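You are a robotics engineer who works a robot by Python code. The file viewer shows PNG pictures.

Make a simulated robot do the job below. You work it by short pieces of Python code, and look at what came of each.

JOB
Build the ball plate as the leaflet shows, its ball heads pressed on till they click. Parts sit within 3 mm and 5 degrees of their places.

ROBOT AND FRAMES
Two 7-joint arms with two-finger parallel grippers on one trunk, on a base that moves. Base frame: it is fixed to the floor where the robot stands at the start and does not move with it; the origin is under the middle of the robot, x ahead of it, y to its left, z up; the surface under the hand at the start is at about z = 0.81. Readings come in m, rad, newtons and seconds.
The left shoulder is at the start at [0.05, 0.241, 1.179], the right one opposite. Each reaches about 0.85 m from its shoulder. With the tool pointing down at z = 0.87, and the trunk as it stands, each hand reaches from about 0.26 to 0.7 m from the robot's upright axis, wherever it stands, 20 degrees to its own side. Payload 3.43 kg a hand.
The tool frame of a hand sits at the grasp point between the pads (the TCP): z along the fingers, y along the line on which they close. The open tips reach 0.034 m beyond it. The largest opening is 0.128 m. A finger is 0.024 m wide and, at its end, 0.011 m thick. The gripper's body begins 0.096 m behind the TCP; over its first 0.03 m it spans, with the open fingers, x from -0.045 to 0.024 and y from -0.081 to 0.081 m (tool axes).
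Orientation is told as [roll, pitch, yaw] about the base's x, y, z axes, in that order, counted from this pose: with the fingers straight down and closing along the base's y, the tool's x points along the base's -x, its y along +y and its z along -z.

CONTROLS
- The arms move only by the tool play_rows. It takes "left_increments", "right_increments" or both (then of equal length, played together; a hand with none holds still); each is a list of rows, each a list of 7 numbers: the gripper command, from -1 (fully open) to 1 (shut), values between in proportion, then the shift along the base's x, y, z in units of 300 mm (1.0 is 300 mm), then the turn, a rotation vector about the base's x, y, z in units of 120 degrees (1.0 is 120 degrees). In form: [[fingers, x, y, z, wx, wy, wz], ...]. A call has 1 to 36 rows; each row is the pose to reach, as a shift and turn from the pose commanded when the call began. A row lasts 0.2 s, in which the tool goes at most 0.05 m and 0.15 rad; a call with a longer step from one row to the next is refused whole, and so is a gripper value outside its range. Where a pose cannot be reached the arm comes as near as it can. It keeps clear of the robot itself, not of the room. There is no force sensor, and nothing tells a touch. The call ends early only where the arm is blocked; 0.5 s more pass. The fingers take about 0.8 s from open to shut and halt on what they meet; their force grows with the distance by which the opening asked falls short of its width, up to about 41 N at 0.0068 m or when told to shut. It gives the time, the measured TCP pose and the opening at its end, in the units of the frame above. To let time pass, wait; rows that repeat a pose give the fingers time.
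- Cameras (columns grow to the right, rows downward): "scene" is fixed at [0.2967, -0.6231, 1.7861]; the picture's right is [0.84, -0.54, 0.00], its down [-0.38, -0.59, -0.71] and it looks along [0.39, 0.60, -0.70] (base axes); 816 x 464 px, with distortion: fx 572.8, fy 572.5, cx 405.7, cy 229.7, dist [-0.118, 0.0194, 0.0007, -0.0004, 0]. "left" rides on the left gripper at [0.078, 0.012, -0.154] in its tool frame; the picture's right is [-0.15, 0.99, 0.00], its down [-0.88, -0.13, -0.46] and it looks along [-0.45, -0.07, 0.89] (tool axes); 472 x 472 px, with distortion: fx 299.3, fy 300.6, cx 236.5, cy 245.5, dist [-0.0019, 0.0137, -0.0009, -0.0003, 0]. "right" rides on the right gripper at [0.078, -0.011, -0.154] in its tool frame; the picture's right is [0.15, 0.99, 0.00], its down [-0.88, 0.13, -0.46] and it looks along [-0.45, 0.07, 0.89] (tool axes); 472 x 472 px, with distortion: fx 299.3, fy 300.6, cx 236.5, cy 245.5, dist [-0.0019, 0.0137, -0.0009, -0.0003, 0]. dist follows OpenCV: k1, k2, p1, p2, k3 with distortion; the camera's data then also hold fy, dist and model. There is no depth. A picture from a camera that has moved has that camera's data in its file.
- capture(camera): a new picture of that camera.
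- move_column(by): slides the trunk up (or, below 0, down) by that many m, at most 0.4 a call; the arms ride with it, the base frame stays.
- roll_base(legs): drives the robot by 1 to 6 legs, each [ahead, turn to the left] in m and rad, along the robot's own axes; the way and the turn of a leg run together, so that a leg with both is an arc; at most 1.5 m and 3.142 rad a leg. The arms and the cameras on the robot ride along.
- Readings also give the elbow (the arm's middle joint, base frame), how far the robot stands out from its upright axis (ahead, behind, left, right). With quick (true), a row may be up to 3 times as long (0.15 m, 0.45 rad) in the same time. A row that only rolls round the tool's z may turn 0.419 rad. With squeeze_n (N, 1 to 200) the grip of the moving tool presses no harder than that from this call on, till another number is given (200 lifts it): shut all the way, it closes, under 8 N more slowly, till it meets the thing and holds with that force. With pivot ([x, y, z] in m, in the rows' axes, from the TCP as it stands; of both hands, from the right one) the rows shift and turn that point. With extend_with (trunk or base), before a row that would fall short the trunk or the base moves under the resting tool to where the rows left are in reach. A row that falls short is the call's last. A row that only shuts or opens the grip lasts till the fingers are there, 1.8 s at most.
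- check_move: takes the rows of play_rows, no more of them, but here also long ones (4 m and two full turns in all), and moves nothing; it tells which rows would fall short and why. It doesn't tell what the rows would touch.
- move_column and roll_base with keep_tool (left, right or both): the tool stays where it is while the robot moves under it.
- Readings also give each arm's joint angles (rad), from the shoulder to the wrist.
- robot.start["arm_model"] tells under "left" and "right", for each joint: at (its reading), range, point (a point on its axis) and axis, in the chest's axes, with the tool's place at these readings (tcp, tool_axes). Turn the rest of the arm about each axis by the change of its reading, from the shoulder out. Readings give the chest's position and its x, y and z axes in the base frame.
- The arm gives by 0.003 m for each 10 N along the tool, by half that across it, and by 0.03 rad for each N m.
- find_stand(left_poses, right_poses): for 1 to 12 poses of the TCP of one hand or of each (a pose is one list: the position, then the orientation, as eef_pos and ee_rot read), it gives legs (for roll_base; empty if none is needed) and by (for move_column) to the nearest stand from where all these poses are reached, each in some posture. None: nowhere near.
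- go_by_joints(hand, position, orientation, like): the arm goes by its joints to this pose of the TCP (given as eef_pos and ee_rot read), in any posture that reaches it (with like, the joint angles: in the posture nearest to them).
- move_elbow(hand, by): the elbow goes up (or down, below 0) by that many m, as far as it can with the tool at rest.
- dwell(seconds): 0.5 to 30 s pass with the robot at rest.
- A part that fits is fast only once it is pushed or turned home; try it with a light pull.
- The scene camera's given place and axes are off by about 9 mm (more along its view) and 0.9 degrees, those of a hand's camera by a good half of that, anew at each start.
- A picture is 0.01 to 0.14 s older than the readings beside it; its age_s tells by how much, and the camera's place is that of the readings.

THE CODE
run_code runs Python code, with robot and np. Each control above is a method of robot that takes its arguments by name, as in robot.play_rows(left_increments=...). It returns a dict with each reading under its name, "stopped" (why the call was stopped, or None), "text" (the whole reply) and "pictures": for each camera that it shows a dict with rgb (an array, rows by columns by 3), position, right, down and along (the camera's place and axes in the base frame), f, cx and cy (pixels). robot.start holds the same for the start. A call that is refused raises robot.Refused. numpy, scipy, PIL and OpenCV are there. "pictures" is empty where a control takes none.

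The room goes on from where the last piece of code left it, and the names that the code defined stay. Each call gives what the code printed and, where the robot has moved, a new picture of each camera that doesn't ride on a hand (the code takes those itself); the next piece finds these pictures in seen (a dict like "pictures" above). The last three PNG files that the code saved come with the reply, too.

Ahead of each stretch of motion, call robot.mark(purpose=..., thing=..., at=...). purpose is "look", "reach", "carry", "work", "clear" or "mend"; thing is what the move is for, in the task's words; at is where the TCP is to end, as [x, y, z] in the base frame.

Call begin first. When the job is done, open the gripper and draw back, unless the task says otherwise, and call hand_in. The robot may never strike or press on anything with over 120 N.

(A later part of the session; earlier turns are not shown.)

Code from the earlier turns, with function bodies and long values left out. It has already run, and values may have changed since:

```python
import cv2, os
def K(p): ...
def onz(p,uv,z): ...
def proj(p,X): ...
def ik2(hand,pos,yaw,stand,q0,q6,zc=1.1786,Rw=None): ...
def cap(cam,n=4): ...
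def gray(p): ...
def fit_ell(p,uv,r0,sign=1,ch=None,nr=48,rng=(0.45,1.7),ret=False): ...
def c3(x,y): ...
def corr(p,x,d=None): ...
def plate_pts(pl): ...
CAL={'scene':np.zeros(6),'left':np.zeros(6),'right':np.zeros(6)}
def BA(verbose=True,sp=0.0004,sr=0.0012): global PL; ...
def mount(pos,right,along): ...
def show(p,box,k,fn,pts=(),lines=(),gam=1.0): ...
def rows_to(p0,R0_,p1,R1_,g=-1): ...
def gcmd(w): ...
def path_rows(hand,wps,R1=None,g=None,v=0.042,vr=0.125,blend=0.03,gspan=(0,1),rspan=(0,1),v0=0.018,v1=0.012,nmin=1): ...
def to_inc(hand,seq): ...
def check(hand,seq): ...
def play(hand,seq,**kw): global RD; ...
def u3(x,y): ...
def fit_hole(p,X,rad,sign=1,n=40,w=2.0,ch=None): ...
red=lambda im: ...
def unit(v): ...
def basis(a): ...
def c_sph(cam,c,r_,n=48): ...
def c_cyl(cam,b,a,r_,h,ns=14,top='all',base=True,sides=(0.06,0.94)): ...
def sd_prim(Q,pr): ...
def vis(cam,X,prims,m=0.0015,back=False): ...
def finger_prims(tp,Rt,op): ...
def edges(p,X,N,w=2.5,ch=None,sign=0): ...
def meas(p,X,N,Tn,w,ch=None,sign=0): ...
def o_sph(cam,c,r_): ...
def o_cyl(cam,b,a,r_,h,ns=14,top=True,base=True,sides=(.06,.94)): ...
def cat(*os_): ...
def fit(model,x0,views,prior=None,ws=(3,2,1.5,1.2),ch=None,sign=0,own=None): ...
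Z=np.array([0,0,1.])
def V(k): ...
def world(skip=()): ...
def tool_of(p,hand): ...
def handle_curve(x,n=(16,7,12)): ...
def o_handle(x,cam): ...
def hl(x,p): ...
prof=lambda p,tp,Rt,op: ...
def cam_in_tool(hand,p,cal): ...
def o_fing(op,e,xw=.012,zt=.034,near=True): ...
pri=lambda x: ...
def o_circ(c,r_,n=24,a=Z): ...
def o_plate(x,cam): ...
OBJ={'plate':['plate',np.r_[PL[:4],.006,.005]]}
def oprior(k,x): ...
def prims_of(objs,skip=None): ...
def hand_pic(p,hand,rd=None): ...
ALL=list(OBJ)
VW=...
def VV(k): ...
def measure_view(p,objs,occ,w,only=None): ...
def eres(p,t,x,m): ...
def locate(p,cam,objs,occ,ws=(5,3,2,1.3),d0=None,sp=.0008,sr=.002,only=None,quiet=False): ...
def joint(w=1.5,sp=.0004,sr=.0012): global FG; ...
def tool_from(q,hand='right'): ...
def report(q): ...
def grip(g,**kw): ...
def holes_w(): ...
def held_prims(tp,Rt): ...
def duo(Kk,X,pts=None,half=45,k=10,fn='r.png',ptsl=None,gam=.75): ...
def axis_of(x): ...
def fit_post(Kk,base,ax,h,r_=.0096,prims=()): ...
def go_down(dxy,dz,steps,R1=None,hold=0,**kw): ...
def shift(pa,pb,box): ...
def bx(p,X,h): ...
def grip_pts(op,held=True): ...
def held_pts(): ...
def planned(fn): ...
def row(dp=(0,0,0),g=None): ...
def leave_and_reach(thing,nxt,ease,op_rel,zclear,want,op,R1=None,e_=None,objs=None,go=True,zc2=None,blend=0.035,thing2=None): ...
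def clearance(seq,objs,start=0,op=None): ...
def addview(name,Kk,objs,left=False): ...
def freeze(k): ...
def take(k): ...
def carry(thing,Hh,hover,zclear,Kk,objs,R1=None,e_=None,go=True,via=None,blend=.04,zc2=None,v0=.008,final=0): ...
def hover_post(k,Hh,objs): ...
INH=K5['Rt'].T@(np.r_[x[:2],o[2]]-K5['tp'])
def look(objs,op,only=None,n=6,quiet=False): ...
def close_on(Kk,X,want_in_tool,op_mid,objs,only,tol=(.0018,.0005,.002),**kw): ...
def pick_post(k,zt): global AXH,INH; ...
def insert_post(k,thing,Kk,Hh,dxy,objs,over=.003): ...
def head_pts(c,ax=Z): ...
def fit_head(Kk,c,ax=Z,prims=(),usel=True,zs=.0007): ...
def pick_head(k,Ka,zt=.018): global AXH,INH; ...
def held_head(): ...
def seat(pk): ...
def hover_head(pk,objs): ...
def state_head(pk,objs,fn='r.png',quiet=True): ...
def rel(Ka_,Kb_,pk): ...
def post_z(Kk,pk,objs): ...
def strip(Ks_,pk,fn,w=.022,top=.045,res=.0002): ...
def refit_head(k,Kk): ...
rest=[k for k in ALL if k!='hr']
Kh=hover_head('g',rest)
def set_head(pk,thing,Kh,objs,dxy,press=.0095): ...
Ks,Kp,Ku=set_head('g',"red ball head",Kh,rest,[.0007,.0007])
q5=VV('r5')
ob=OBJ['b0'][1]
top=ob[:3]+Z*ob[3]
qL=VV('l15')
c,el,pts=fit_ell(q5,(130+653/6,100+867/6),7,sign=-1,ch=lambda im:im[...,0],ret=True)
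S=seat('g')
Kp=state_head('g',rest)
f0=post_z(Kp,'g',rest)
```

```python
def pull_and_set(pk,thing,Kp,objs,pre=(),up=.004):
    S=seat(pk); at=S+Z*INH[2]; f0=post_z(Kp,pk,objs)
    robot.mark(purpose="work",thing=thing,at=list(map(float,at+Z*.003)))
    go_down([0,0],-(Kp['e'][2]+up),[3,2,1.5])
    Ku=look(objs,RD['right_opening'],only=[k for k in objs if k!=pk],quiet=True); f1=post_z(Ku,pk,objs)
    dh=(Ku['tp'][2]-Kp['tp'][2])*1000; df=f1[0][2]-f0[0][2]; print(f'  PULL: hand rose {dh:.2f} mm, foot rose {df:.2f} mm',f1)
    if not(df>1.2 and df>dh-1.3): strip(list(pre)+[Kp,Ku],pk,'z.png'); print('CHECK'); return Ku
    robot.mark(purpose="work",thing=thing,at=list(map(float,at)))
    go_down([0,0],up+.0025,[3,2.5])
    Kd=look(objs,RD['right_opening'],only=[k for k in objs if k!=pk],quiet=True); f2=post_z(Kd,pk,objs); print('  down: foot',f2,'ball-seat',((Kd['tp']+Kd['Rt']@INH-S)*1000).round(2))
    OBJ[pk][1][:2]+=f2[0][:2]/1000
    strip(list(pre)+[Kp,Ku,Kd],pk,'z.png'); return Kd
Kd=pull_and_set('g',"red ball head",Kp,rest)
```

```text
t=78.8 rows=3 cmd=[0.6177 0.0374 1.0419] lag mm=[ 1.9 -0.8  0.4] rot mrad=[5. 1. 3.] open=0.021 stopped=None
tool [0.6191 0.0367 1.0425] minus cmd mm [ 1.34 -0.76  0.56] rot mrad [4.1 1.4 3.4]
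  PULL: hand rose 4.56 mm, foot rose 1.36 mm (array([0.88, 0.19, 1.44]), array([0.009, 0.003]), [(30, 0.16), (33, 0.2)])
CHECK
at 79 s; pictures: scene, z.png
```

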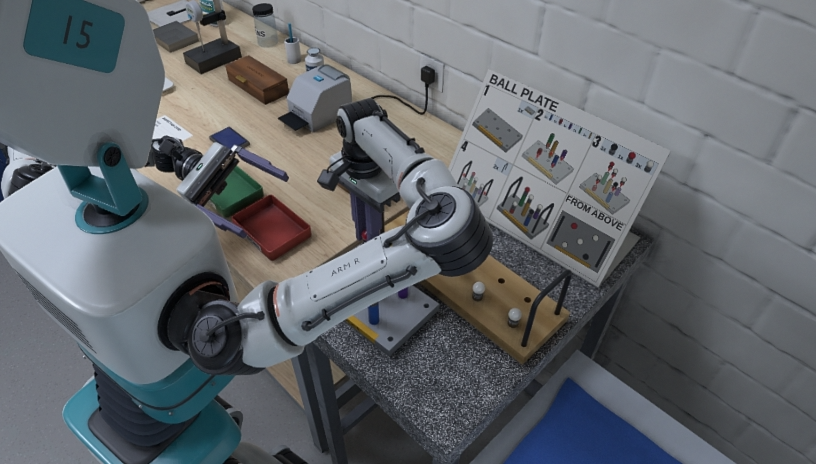

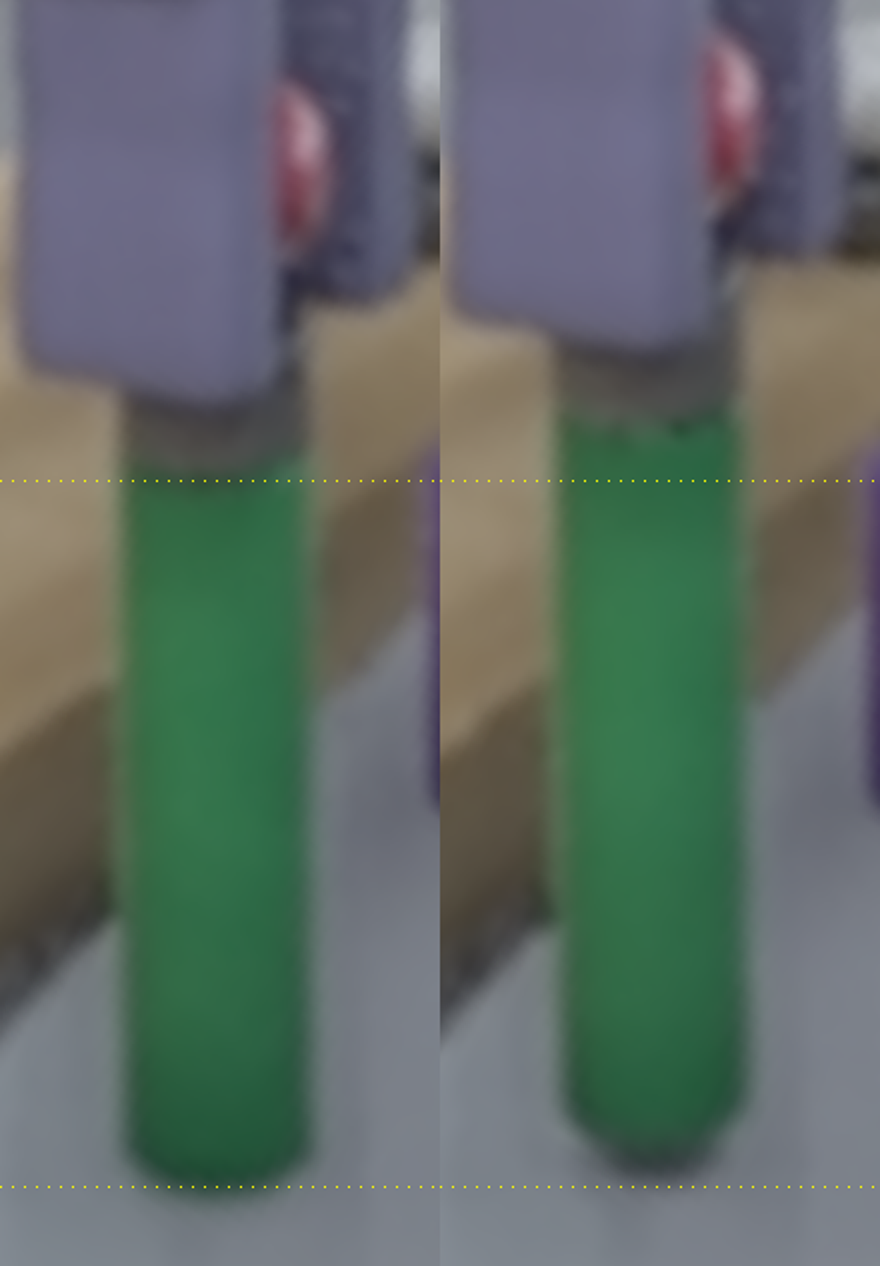

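```python
def post_z(Kk,pk,objs,z0=0):
    o=OBJ[pk][1]; fp=finger_prims(Kk['tp'],Kk['Rt'],Kk['op'])+held_prims(Kk['tp'],Kk['Rt'])+prims_of([k for k in objs if k!=pk])
    x0=np.r_[o[:3]+Z*z0,0,0]
    x,info,M=fit(lambda x,cam:o_cyl(cam,x[:3],axis_of(x),o[4],o[3],ns=12,top=False),x0,[(Kk['q'],fp),(Kk['ql'],fp+VW['l3']['occ'])],prior=lambda x:(x-x0)/np.array([.001,.001,.005,.03,.03]),ws=(2,1.5,1.3))
    return ((x[:3]-o[:3])*1000).round(2),x[3:].round(3),info
print(post_z(Kd,'g',rest,.004))
S=seat('g'); robot.mark(purpose="work",thing="red ball head",at=list(map(float,S+Z*INH[2])))
go_down([-.0008,0],.0072,[4,3])
Kd=look(rest,RD['right_opening'],only=[k for k in rest if k!='g'],quiet=True); f2=post_z(Kd,'g',rest); print(f2,((Kd['tp']+Kd['Rt']@INH-S)*1000).round(2))
OBJ['g'][1][:2]+=f2[0][:2]/1000; OBJ['hr'][1][:3]=seat('g')+Z*.0008; HELD=[]
o=OBJ['w1'][1]
leave_and_reach("red ball head","white ball head",.003,.038,1.095,o[:3]+Z*.018,.038,zc2=1.06,go=False)
```

```text
(array([0.88, 0.19, 1.47]), array([0.008, 0.003]), [(30, 0.16), (33, 0.2)])
t=79.6 rows=2 cmd=[0.6169 0.0374 1.0347] lag mm=[-0.6  0.3  3.7] rot mrad=[-1. -3.  3.] open=0.021 stopped=None
tool [0.6168 0.0371 1.0379] minus cmd mm [-0.14 -0.28  3.22] rot mrad [ 1.1 -4.6  2.6]
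(array([-0.46, -0.09,  0.07]), array([0.006, 0.014]), [(29, 0.1), (39, 0.11)]) [-0.74  0.4   0.78]
clearance {'y': 20.0, 'hr': 7.8, 'w1': 7.6} every row is in reach
at 80 s; pictures: scene
```

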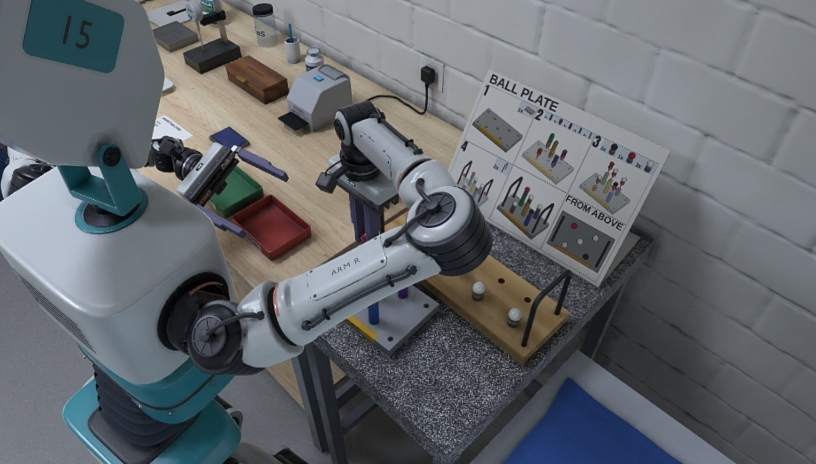

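```python
EB=np.array([-0.0003,-0.0002,0.0])
leave_and_reach("red ball head","white ball head",.003,.038,1.095,o[:3]+Z*.018,.038,zc2=1.06)
Ka=look(ALL,.038); refit_head('w1',Ka)
Kb=pick_head('w1',Ka); show(Ka['ql'],(140,120,340,300),6,'l.png',gam=.8)
```

```text
clearance {'y': 20.0, 'hr': 7.8, 'w1': 7.6} every row is in reach
t=80.4 rows=2 cmd=[0.6169 0.0374 1.0377] lag mm=[0.5 0.1 1.6] rot mrad=[-0. -1.  3.] open=0.0379 stopped=None
t=83.0 rows=11 cmd=[ 0.7668 -0.0605  0.9714] lag mm=[ 2.4  0.9 -0.2] rot mrad=[-1. -1.  1.] open=0.0379 stopped=None
right pose shift [-0.8 -0.1 -0.   2.1  0.1  1.5] {'plate': (16, 0.5), 'p': (22, 0.31), 'w1': (24, 0.28), 'w2': (24, 0.11)}
tool [ 0.7677 -0.0595  0.9718] minus cmd mm [0.82 1.04 0.44] rot mrad [ 2.2 -0.4  4.3]
refit [ 0.    0.14 -0.06] [-0.0098 -0.0059  0.0115  0.0102] [(66, 0.1)]
off [ 1.33 -0.86  0.5 ]
t=83.7 rows=1 cmd=[ 0.7657 -0.0616  0.9709] lag mm=[1.7 1.1 0.9] rot mrad=[-1. -3.  1.] open=0.0291 stopped=None
tool [ 0.7666 -0.0612  0.9717] minus cmd mm [0.85 0.38 0.86] rot mrad [ 0.8 -2.6  4.8]
off [-0.08  0.6   0.42]
t=84.3 rows=1 cmd=[ 0.7656 -0.0611  0.9709] lag mm=[ 0.8 -0.1  0.9] rot mrad=[-1. -3.  1.] open=0.0211 stopped=None
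right pose shift [ 0.   0.2  0.2  0.4 -0.1  2.8] {'plate': (16, 0.31), 'p': (24, 0.27), 'w2': (24, 0.1)}
tool [ 0.7659 -0.0607  0.9717] minus cmd mm [0.28 0.41 0.83] rot mrad [ 1.2 -2.7  5.1]
seen-known [-0.1  -0.12  0.16] [-0.0034 -0.0007  0.0112  0.0096] [(46, 0.19), (33, 0.1)]
in hand [-0.506  -0.0332 18.3872] [ 0.0014 -0.0051 -1.    ]
at 84 s; pictures: scene, r.png, l.png
```

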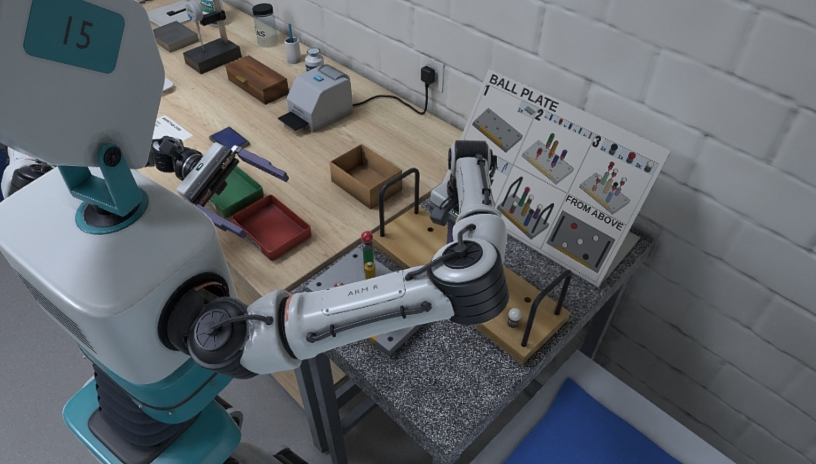

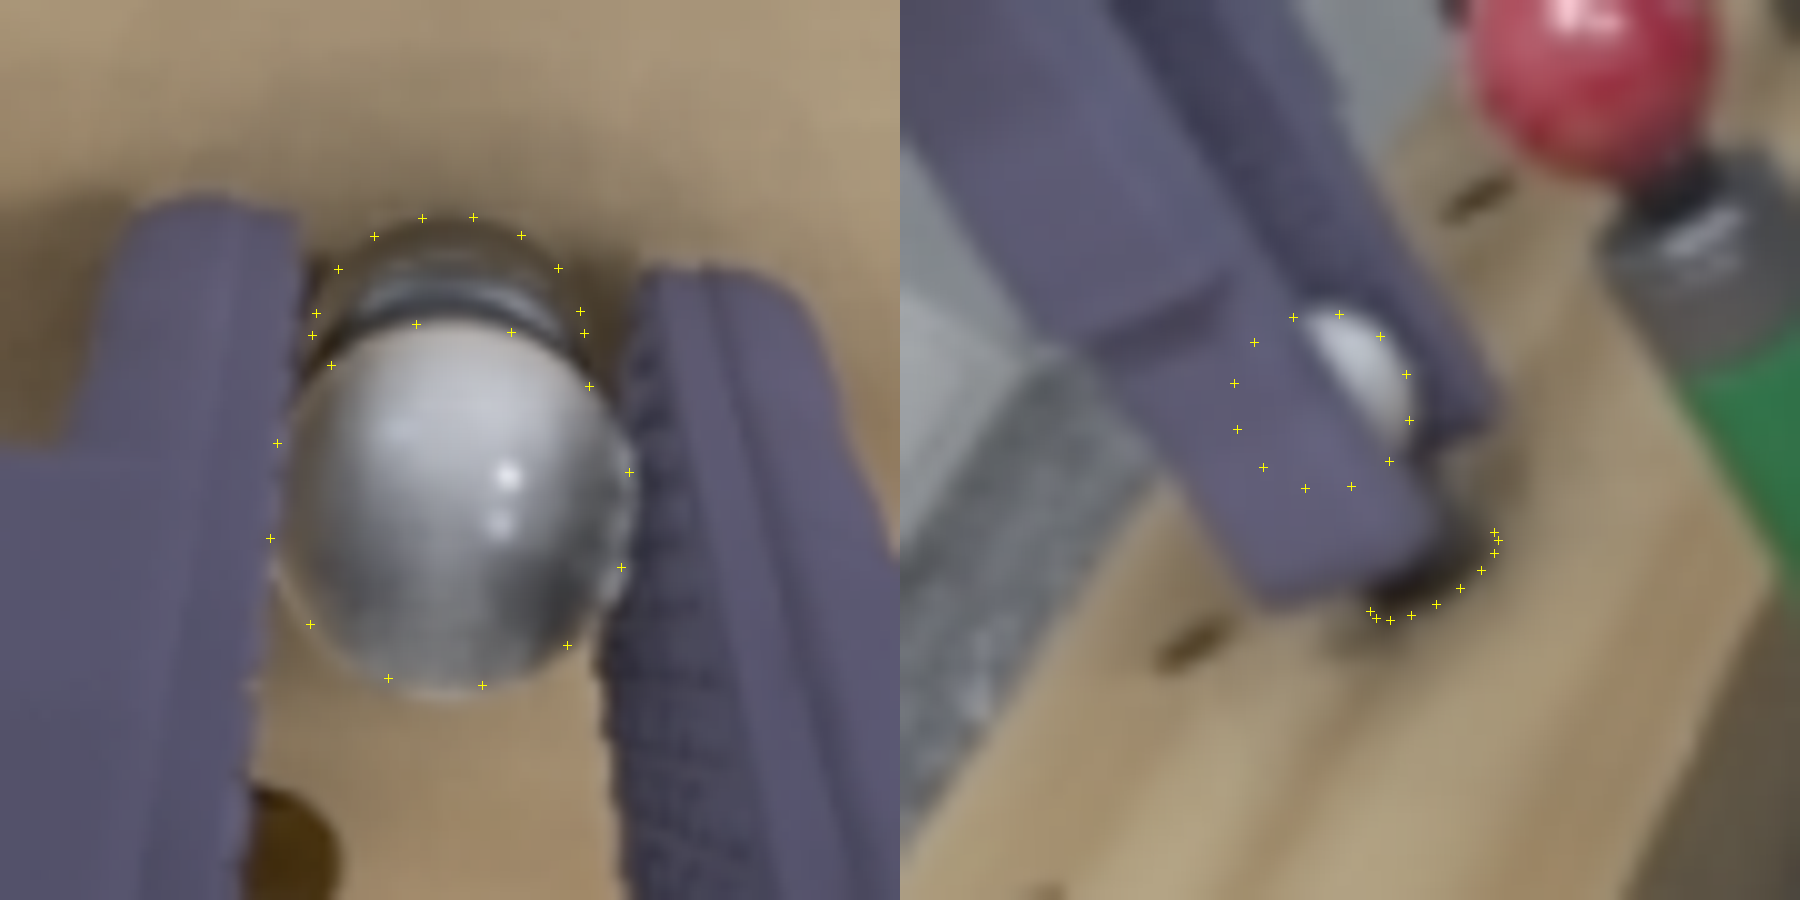

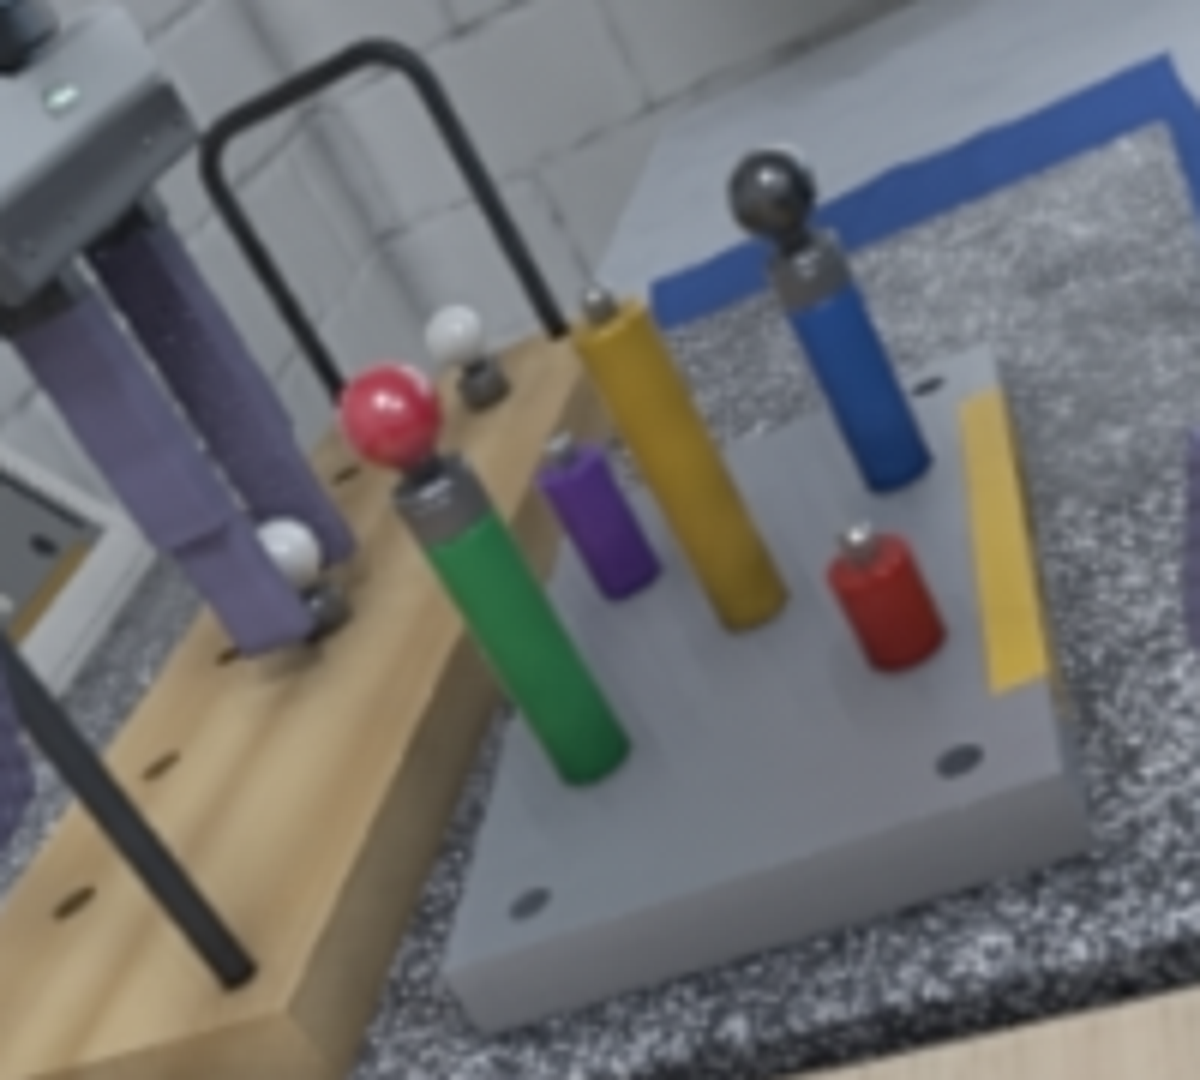

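```python
def refit_ball(k,views):
    x0=OBJ[k][1].copy(); x,info,_=fit(lambda x,cam:o_sph(cam,x[:3],x[3]),x0,[(p,oc+prims_of([j for j in ALL if j!=k])) for p,oc in views],prior=lambda x:(x-x0)/[.0008,.0008,.002,.0003]); print(k,'moved by',((x-x0)*1000).round(2),info); OBJ[k][1]=x
refit_ball('hr',[(Ka['ql'],Ka['vl']['occ']),(corr(cap('scene',6),CAL['scene']),[])]); print('red ball vs seat',(OBJ['hr'][1][:3]-seat('g'))*1000)
rest=[k for k in ALL if k!='w1']; HELD=held_head()
H=seat('r'); EP=np.array([0.0,-0.0002,0.0003])
carry("white ball head",H,.017,1.095,Kb,rest,blend=.035)
Kh=hover_head('r',rest)
```

```text
hr moved by [ 0.17  0.36 -0.39 -0.44] [(45, 0.26), (48, 0.29)]
red ball vs seat [0.1738 0.3559 0.4114]
clearance {'r': 8.7} every row is in reach
t=87.6 rows=15 cmd=[0.5408 0.0143 1.0085] lag mm=[ 0.3 -0.4 -0.1] rot mrad=[-1. -1.  1.] open=0.0211 stopped=None
right pose shift [-0.2  0.4  0.3  0.   0.3  0. ] {'plate': (48, 0.19), 'b': (30, 0.11), 'p': (15, 0.41), 'r': (25, 0.09), 'g': (25, 0.4), 'hb': (18, 0.65)}
tool [0.5411 0.0141 1.0081] minus cmd mm [ 0.24 -0.15 -0.42] rot mrad [ 0.4 -1.1  1.9]
by grip: ball-seat [ 0.21  0.04 16.28] socket-top [ 0.26  0.03 16.28]
seen: ball-seat [ 0.19  0.07 16.76] socket-top [ 0.1  -0.13 16.76] [0.0036 0.0074 0.0113 0.0096] [(45, 0.12), (8, 0.0)]
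at 88 s; pictures: scene, r.png
```

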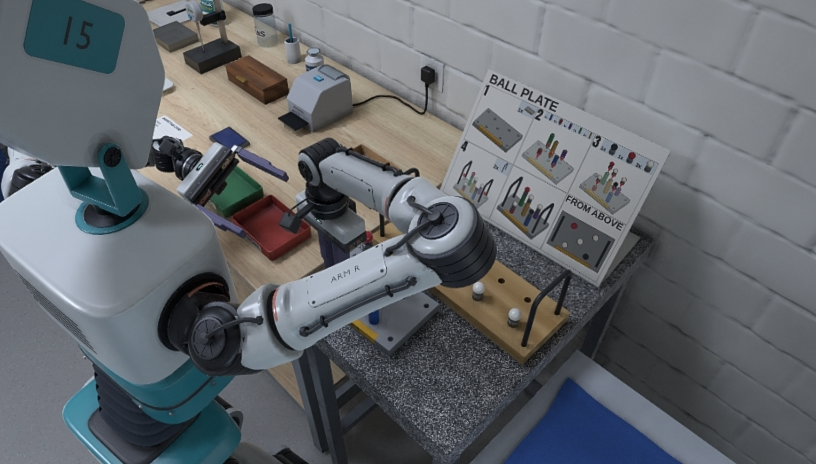

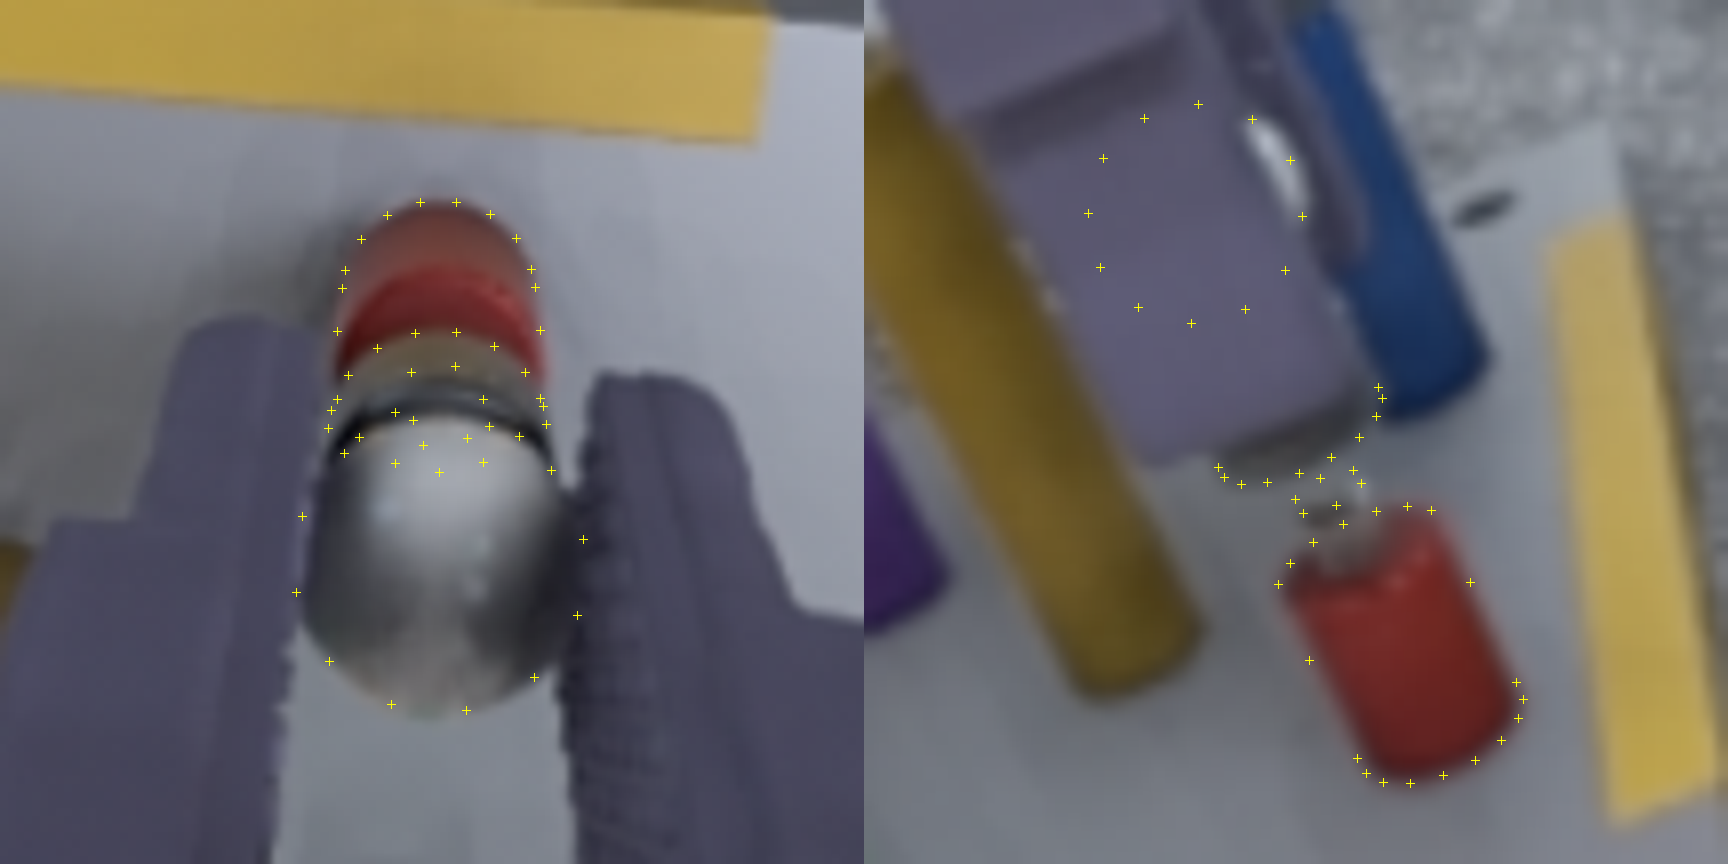

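```python
def press_head(pk,thing,Kh,objs,dxy,over=.009):
    S=seat(pk); gap=Kh['c'][2]-S[2]
    robot.mark(purpose="work",thing=thing,at=list(map(float,S+Z*INH[2])))
    go_down(dxy,gap+over,[2.5,4,3.5,3,4,4,4],hold=1)
    Kp=state_head(pk,objs); print('  foot',post_z(Kp,pk,objs)); strip([Kh,Kp],pk,'z.png',w=.03); return Kp
Kp=press_head('r',"white ball head",Kh,rest,[-.0001,0])
```

```text
t=89.3 rows=8 cmd=[0.5407 0.0143 0.9832] lag mm=[0.3 1.7 8.2] rot mrad=[ 1. -9.  1.] open=0.0211 stopped=None
tool [0.5408 0.015  0.9921] minus cmd mm [0.04 0.67 8.89] rot mrad [ 1.1 -8.3  1.8]
  by grip: ball-seat [0.05 0.87 0.31]  force ~ 28 N
  seen: ball-seat [-0.08  0.85  0.88] [-0.0117  0.002 ] [(43, 0.17), (4, 0.05)]
  foot (array([0.27, 0.69, 0.14]), array([-0.017,  0.004]), [(17, 0.06), (35, 0.23)])
at 89 s; pictures: scene, r.png, z.png
```

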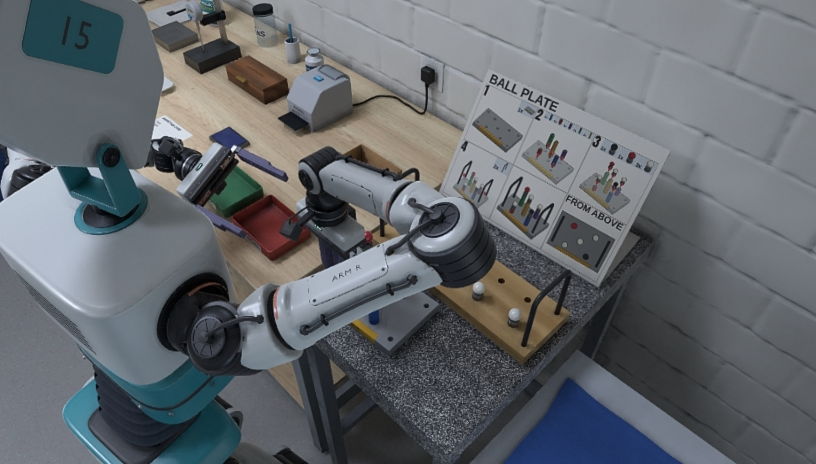

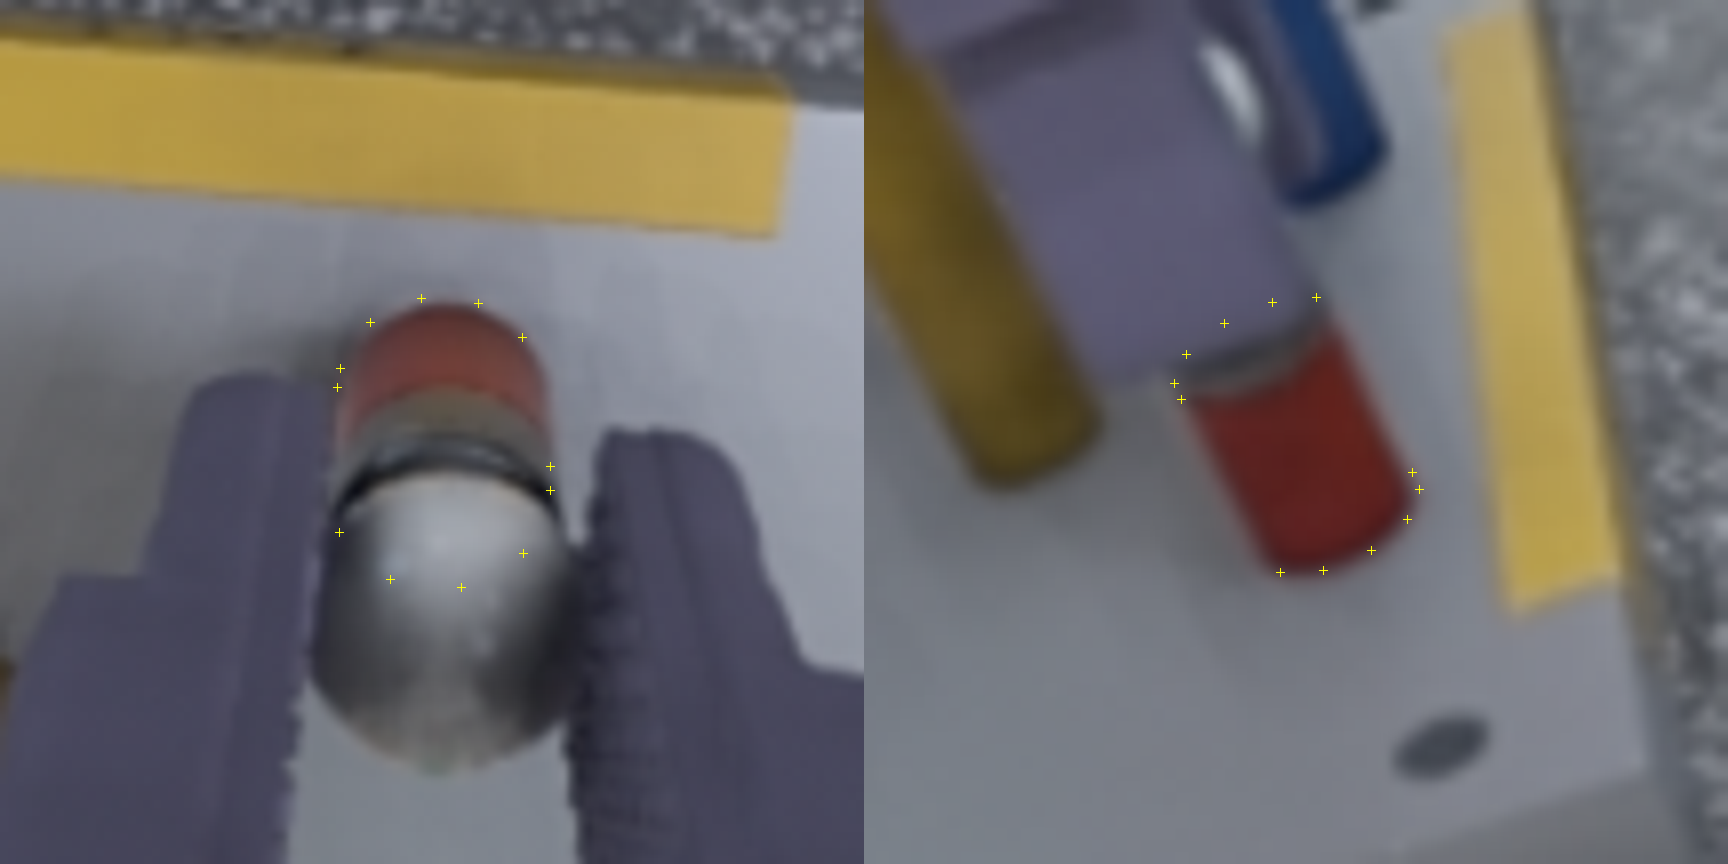

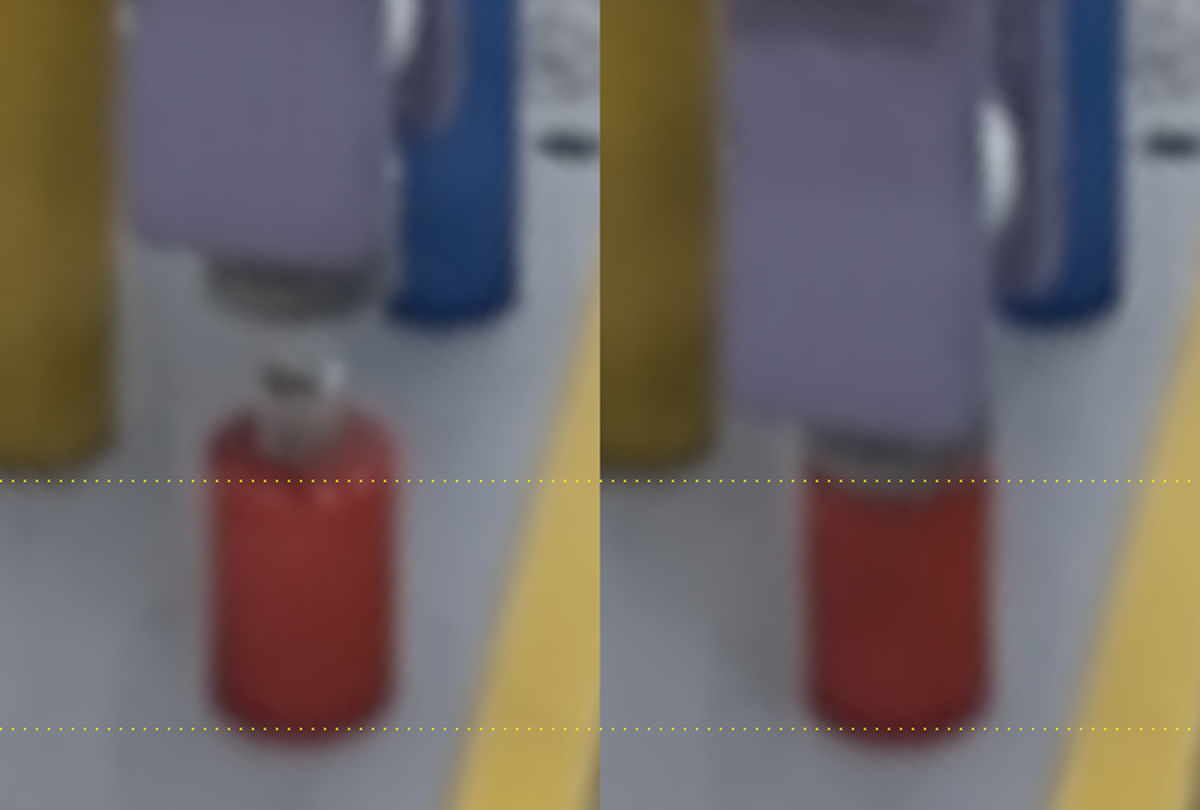

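```python
def foot_z(Kk,pk):
    """height (mm) of the lower end of the post's colour in the side view"""
    o=OBJ[pk][1]; p=Kk['ql']; n=unit((p['position']-o[:3])*[1,1,0]); t=np.cross(Z,n)
    zs=np.arange(-.006,.0121,.0001); us=np.linspace(-.003,.003,5); X=o[:3]+n*.0095+us[None,:,None]*t+zs[:,None,None]*Z
    U=proj(p,X.reshape(-1,3)).reshape(len(zs),len(us),2).astype(np.float32); v=cv2.remap(p['img'],U[...,0],U[...,1],cv2.INTER_CUBIC).mean(1)
    c=v/v.sum(1,keepdims=True); a,b_=c[:12].mean(0),c[-25:].mean(0); w=(c-a)@(b_-a)/((b_-a)@(b_-a))
    return zs[np.argmax(w>.5)]*1000
print('green, earlier pull:',foot_z(Ks,'g'),'blue:',foot_z(Ku,'b') if Ku else '')
def pull_and_set(pk,thing,Kp,objs,up=.004):
    S=seat(pk); at=S+Z*INH[2]; f0=foot_z(Kp,pk); only=[k for k in objs if k!=pk]
    robot.mark(purpose="work",thing=thing,at=list(map(float,at+Z*.003)))
    go_down([0,0],-(Kp['e'][2]+up),[3,2,1.5])
    Ku=look(objs,RD['right_opening'],only=only,quiet=True)
    dh=(Ku['tp'][2]-Kp['tp'][2])*1000; df=foot_z(Ku,pk)-f0; print(f'  PULL: hand rose {dh:.2f} mm, foot rose {df:.2f} mm')
    if not(df>1.2 and df>dh-1.3): strip([Kp,Ku],pk,'z.png'); print('CHECK'); return Ku,False
    robot.mark(purpose="work",thing=thing,at=list(map(float,at)))
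    c=Ku['tp']+Ku['Rt']@INH
    go_down(-(c-S)[:2]*.6,Ku['tp'][2]-Kp['tp'][2]+.0028,[3,2.5])
    Kd=look(objs,RD['right_opening'],only=only,quiet=True); f2=post_z(Kd,pk,objs); print('  down: foot',f2,round(foot_z(Kd,pk)-f0,2),'ball-seat',((Kd['tp']+Kd['Rt']@INH-S)*1000).round(2))
    OBJ[pk][1][:2]+=f2[0][:2]/1000
    strip([Kp,Ku,Kd],pk,'z.png'); return Kd,True
Kd,ok=pull_and_set('r',"white ball head",Kp,rest)
if ok:
    OBJ['w1'][1][:3]=seat('r')+Z*.0008; HELD=[]; o=OBJ['w2'][1]
    leave_and_reach("white ball head","white ball head",.003,.038,1.085,o[:3]+Z*.018,.038,zc2=1.075,go=False)
```

```text
green, earlier pull: 1.7000000000000202 blue: 
t=90.3 rows=3 cmd=[0.5407 0.0143 0.9961] lag mm=[-0.6  0.1  0.3] rot mrad=[ 1. -3.  3.] open=0.0211 stopped=None
tool [0.5398 0.0135 0.9966] minus cmd mm [-0.9  -0.76  0.5 ] rot mrad [ 2.4 -3.1  2.5]
  PULL: hand rose 4.50 mm, foot rose 3.60 mm
t=91.0 rows=2 cmd=[0.5413 0.0146 0.9888] lag mm=[-1.4 -0.6  3.3] rot mrad=[ 1. -3.  3.] open=0.0211 stopped=None
tool [0.54   0.0137 0.9923] minus cmd mm [-1.29 -0.88  3.46] rot mrad [ 1.4 -3.4  2.2]
  down: foot (array([ 0.09, -0.2 ,  0.24]), array([-0.029, -0.   ]), [(15, 0.11), (36, 0.26)]) 0.4 ball-seat [-0.79 -0.35  0.47]
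clearance {'w1': 7.7, 'w2': 7.5} every row is in reach
at 91 s; pictures: scene, z.png
```

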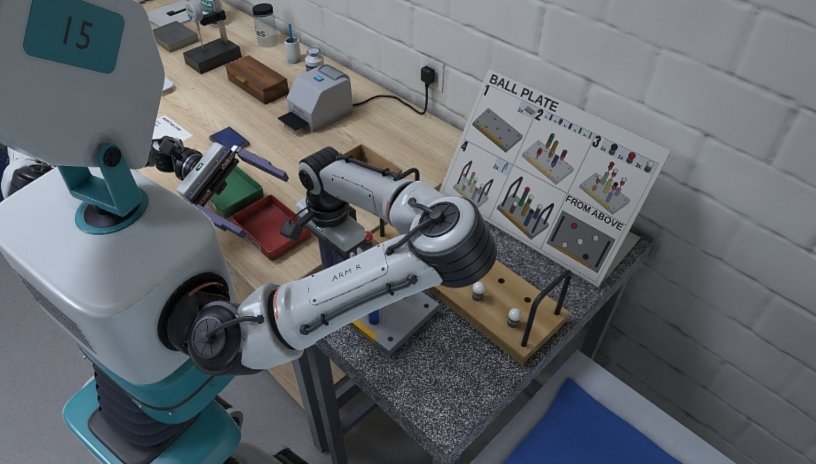

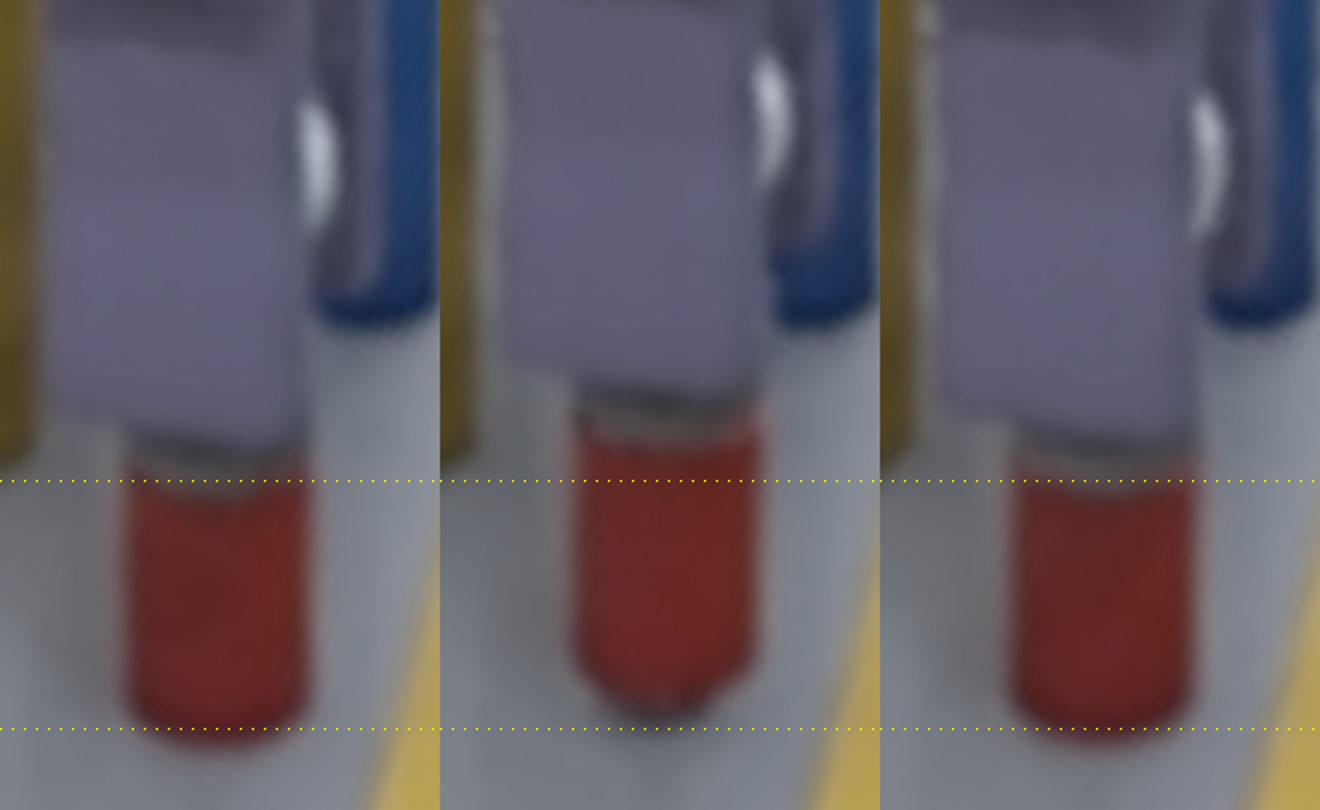

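```python
EB=np.array([0.0002,0.0002,0.0])
leave_and_reach("white ball head","white ball head",.003,.038,1.085,o[:3]+Z*.018,.038,zc2=1.075)
Ka=look(ALL,.038); refit_head('w2',Ka)
Kb=pick_head('w2',Ka); show(Ka['ql'],(140,120,340,300),6,'l.png',gam=.8)
```

```text
clearance {'w1': 7.7, 'w2': 7.3} every row is in reach
t=91.8 rows=2 cmd=[0.5413 0.0146 0.9918] lag mm=[-0.9 -0.2 -0.2] rot mrad=[ 1. -1.  3.] open=0.0381 stopped=None
t=95.0 rows=14 cmd=[ 0.7597 -0.1316  0.9712] lag mm=[ 0.2  1.5 -0.1] rot mrad=[ 1. -1.  3.] open=0.0381 stopped=None
right pose shift [-0.2 -0.3 -0.1  0.2  0.2 -0.5] {'plate': (16, 0.2), 'p': (26, 0.92), 'w2': (24, 0.2), 'w3': (24, 0.1)}
tool [ 0.7597 -0.1309  0.9714] minus cmd mm [0.09 0.66 0.19] rot mrad [ 1.  -2.3  3.4]
refit [-0.03  0.05  0.1 ] [-0.0013 -0.0013  0.0115  0.01  ] [(64, 0.1)]
off [ 0.05 -0.42  0.09]
t=95.6 rows=1 cmd=[ 0.7597 -0.132   0.9711] lag mm=[-0.5  0.3 -0.8] rot mrad=[ 1. -1.  3.] open=0.0292 stopped=None
tool [ 0.7594 -0.1322  0.971 ] minus cmd mm [-0.27 -0.19 -0.13] rot mrad [ 1.9 -1.5  3.2]
off [-0.55  0.69 -0.32]
t=96.2 rows=1 cmd=[ 0.7596 -0.1314  0.9711] lag mm=[-0.4 -0.3 -0.6] rot mrad=[ 1. -1.  3.] open=0.0211 stopped=None
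right pose shift [0.1 0.2 0.6 0.3 0.  0.1] {'plate': (16, 0.19), 'p': (26, 0.81), 'w3': (24, 0.01)}
tool [ 0.7595 -0.1321  0.9711] minus cmd mm [-0.05 -0.68 -0.02] rot mrad [ 2.  -1.5  2.6]
seen-known [-0.16 -0.96 -0.01] [-0.0015 -0.0061  0.0112  0.0096] [(43, 0.11), (0, None)]
in hand [-0.0822 -0.1497 17.7913] [ 0.0017 -0.0096 -1.    ]
at 96 s; pictures: scene, r.png, l.png
```

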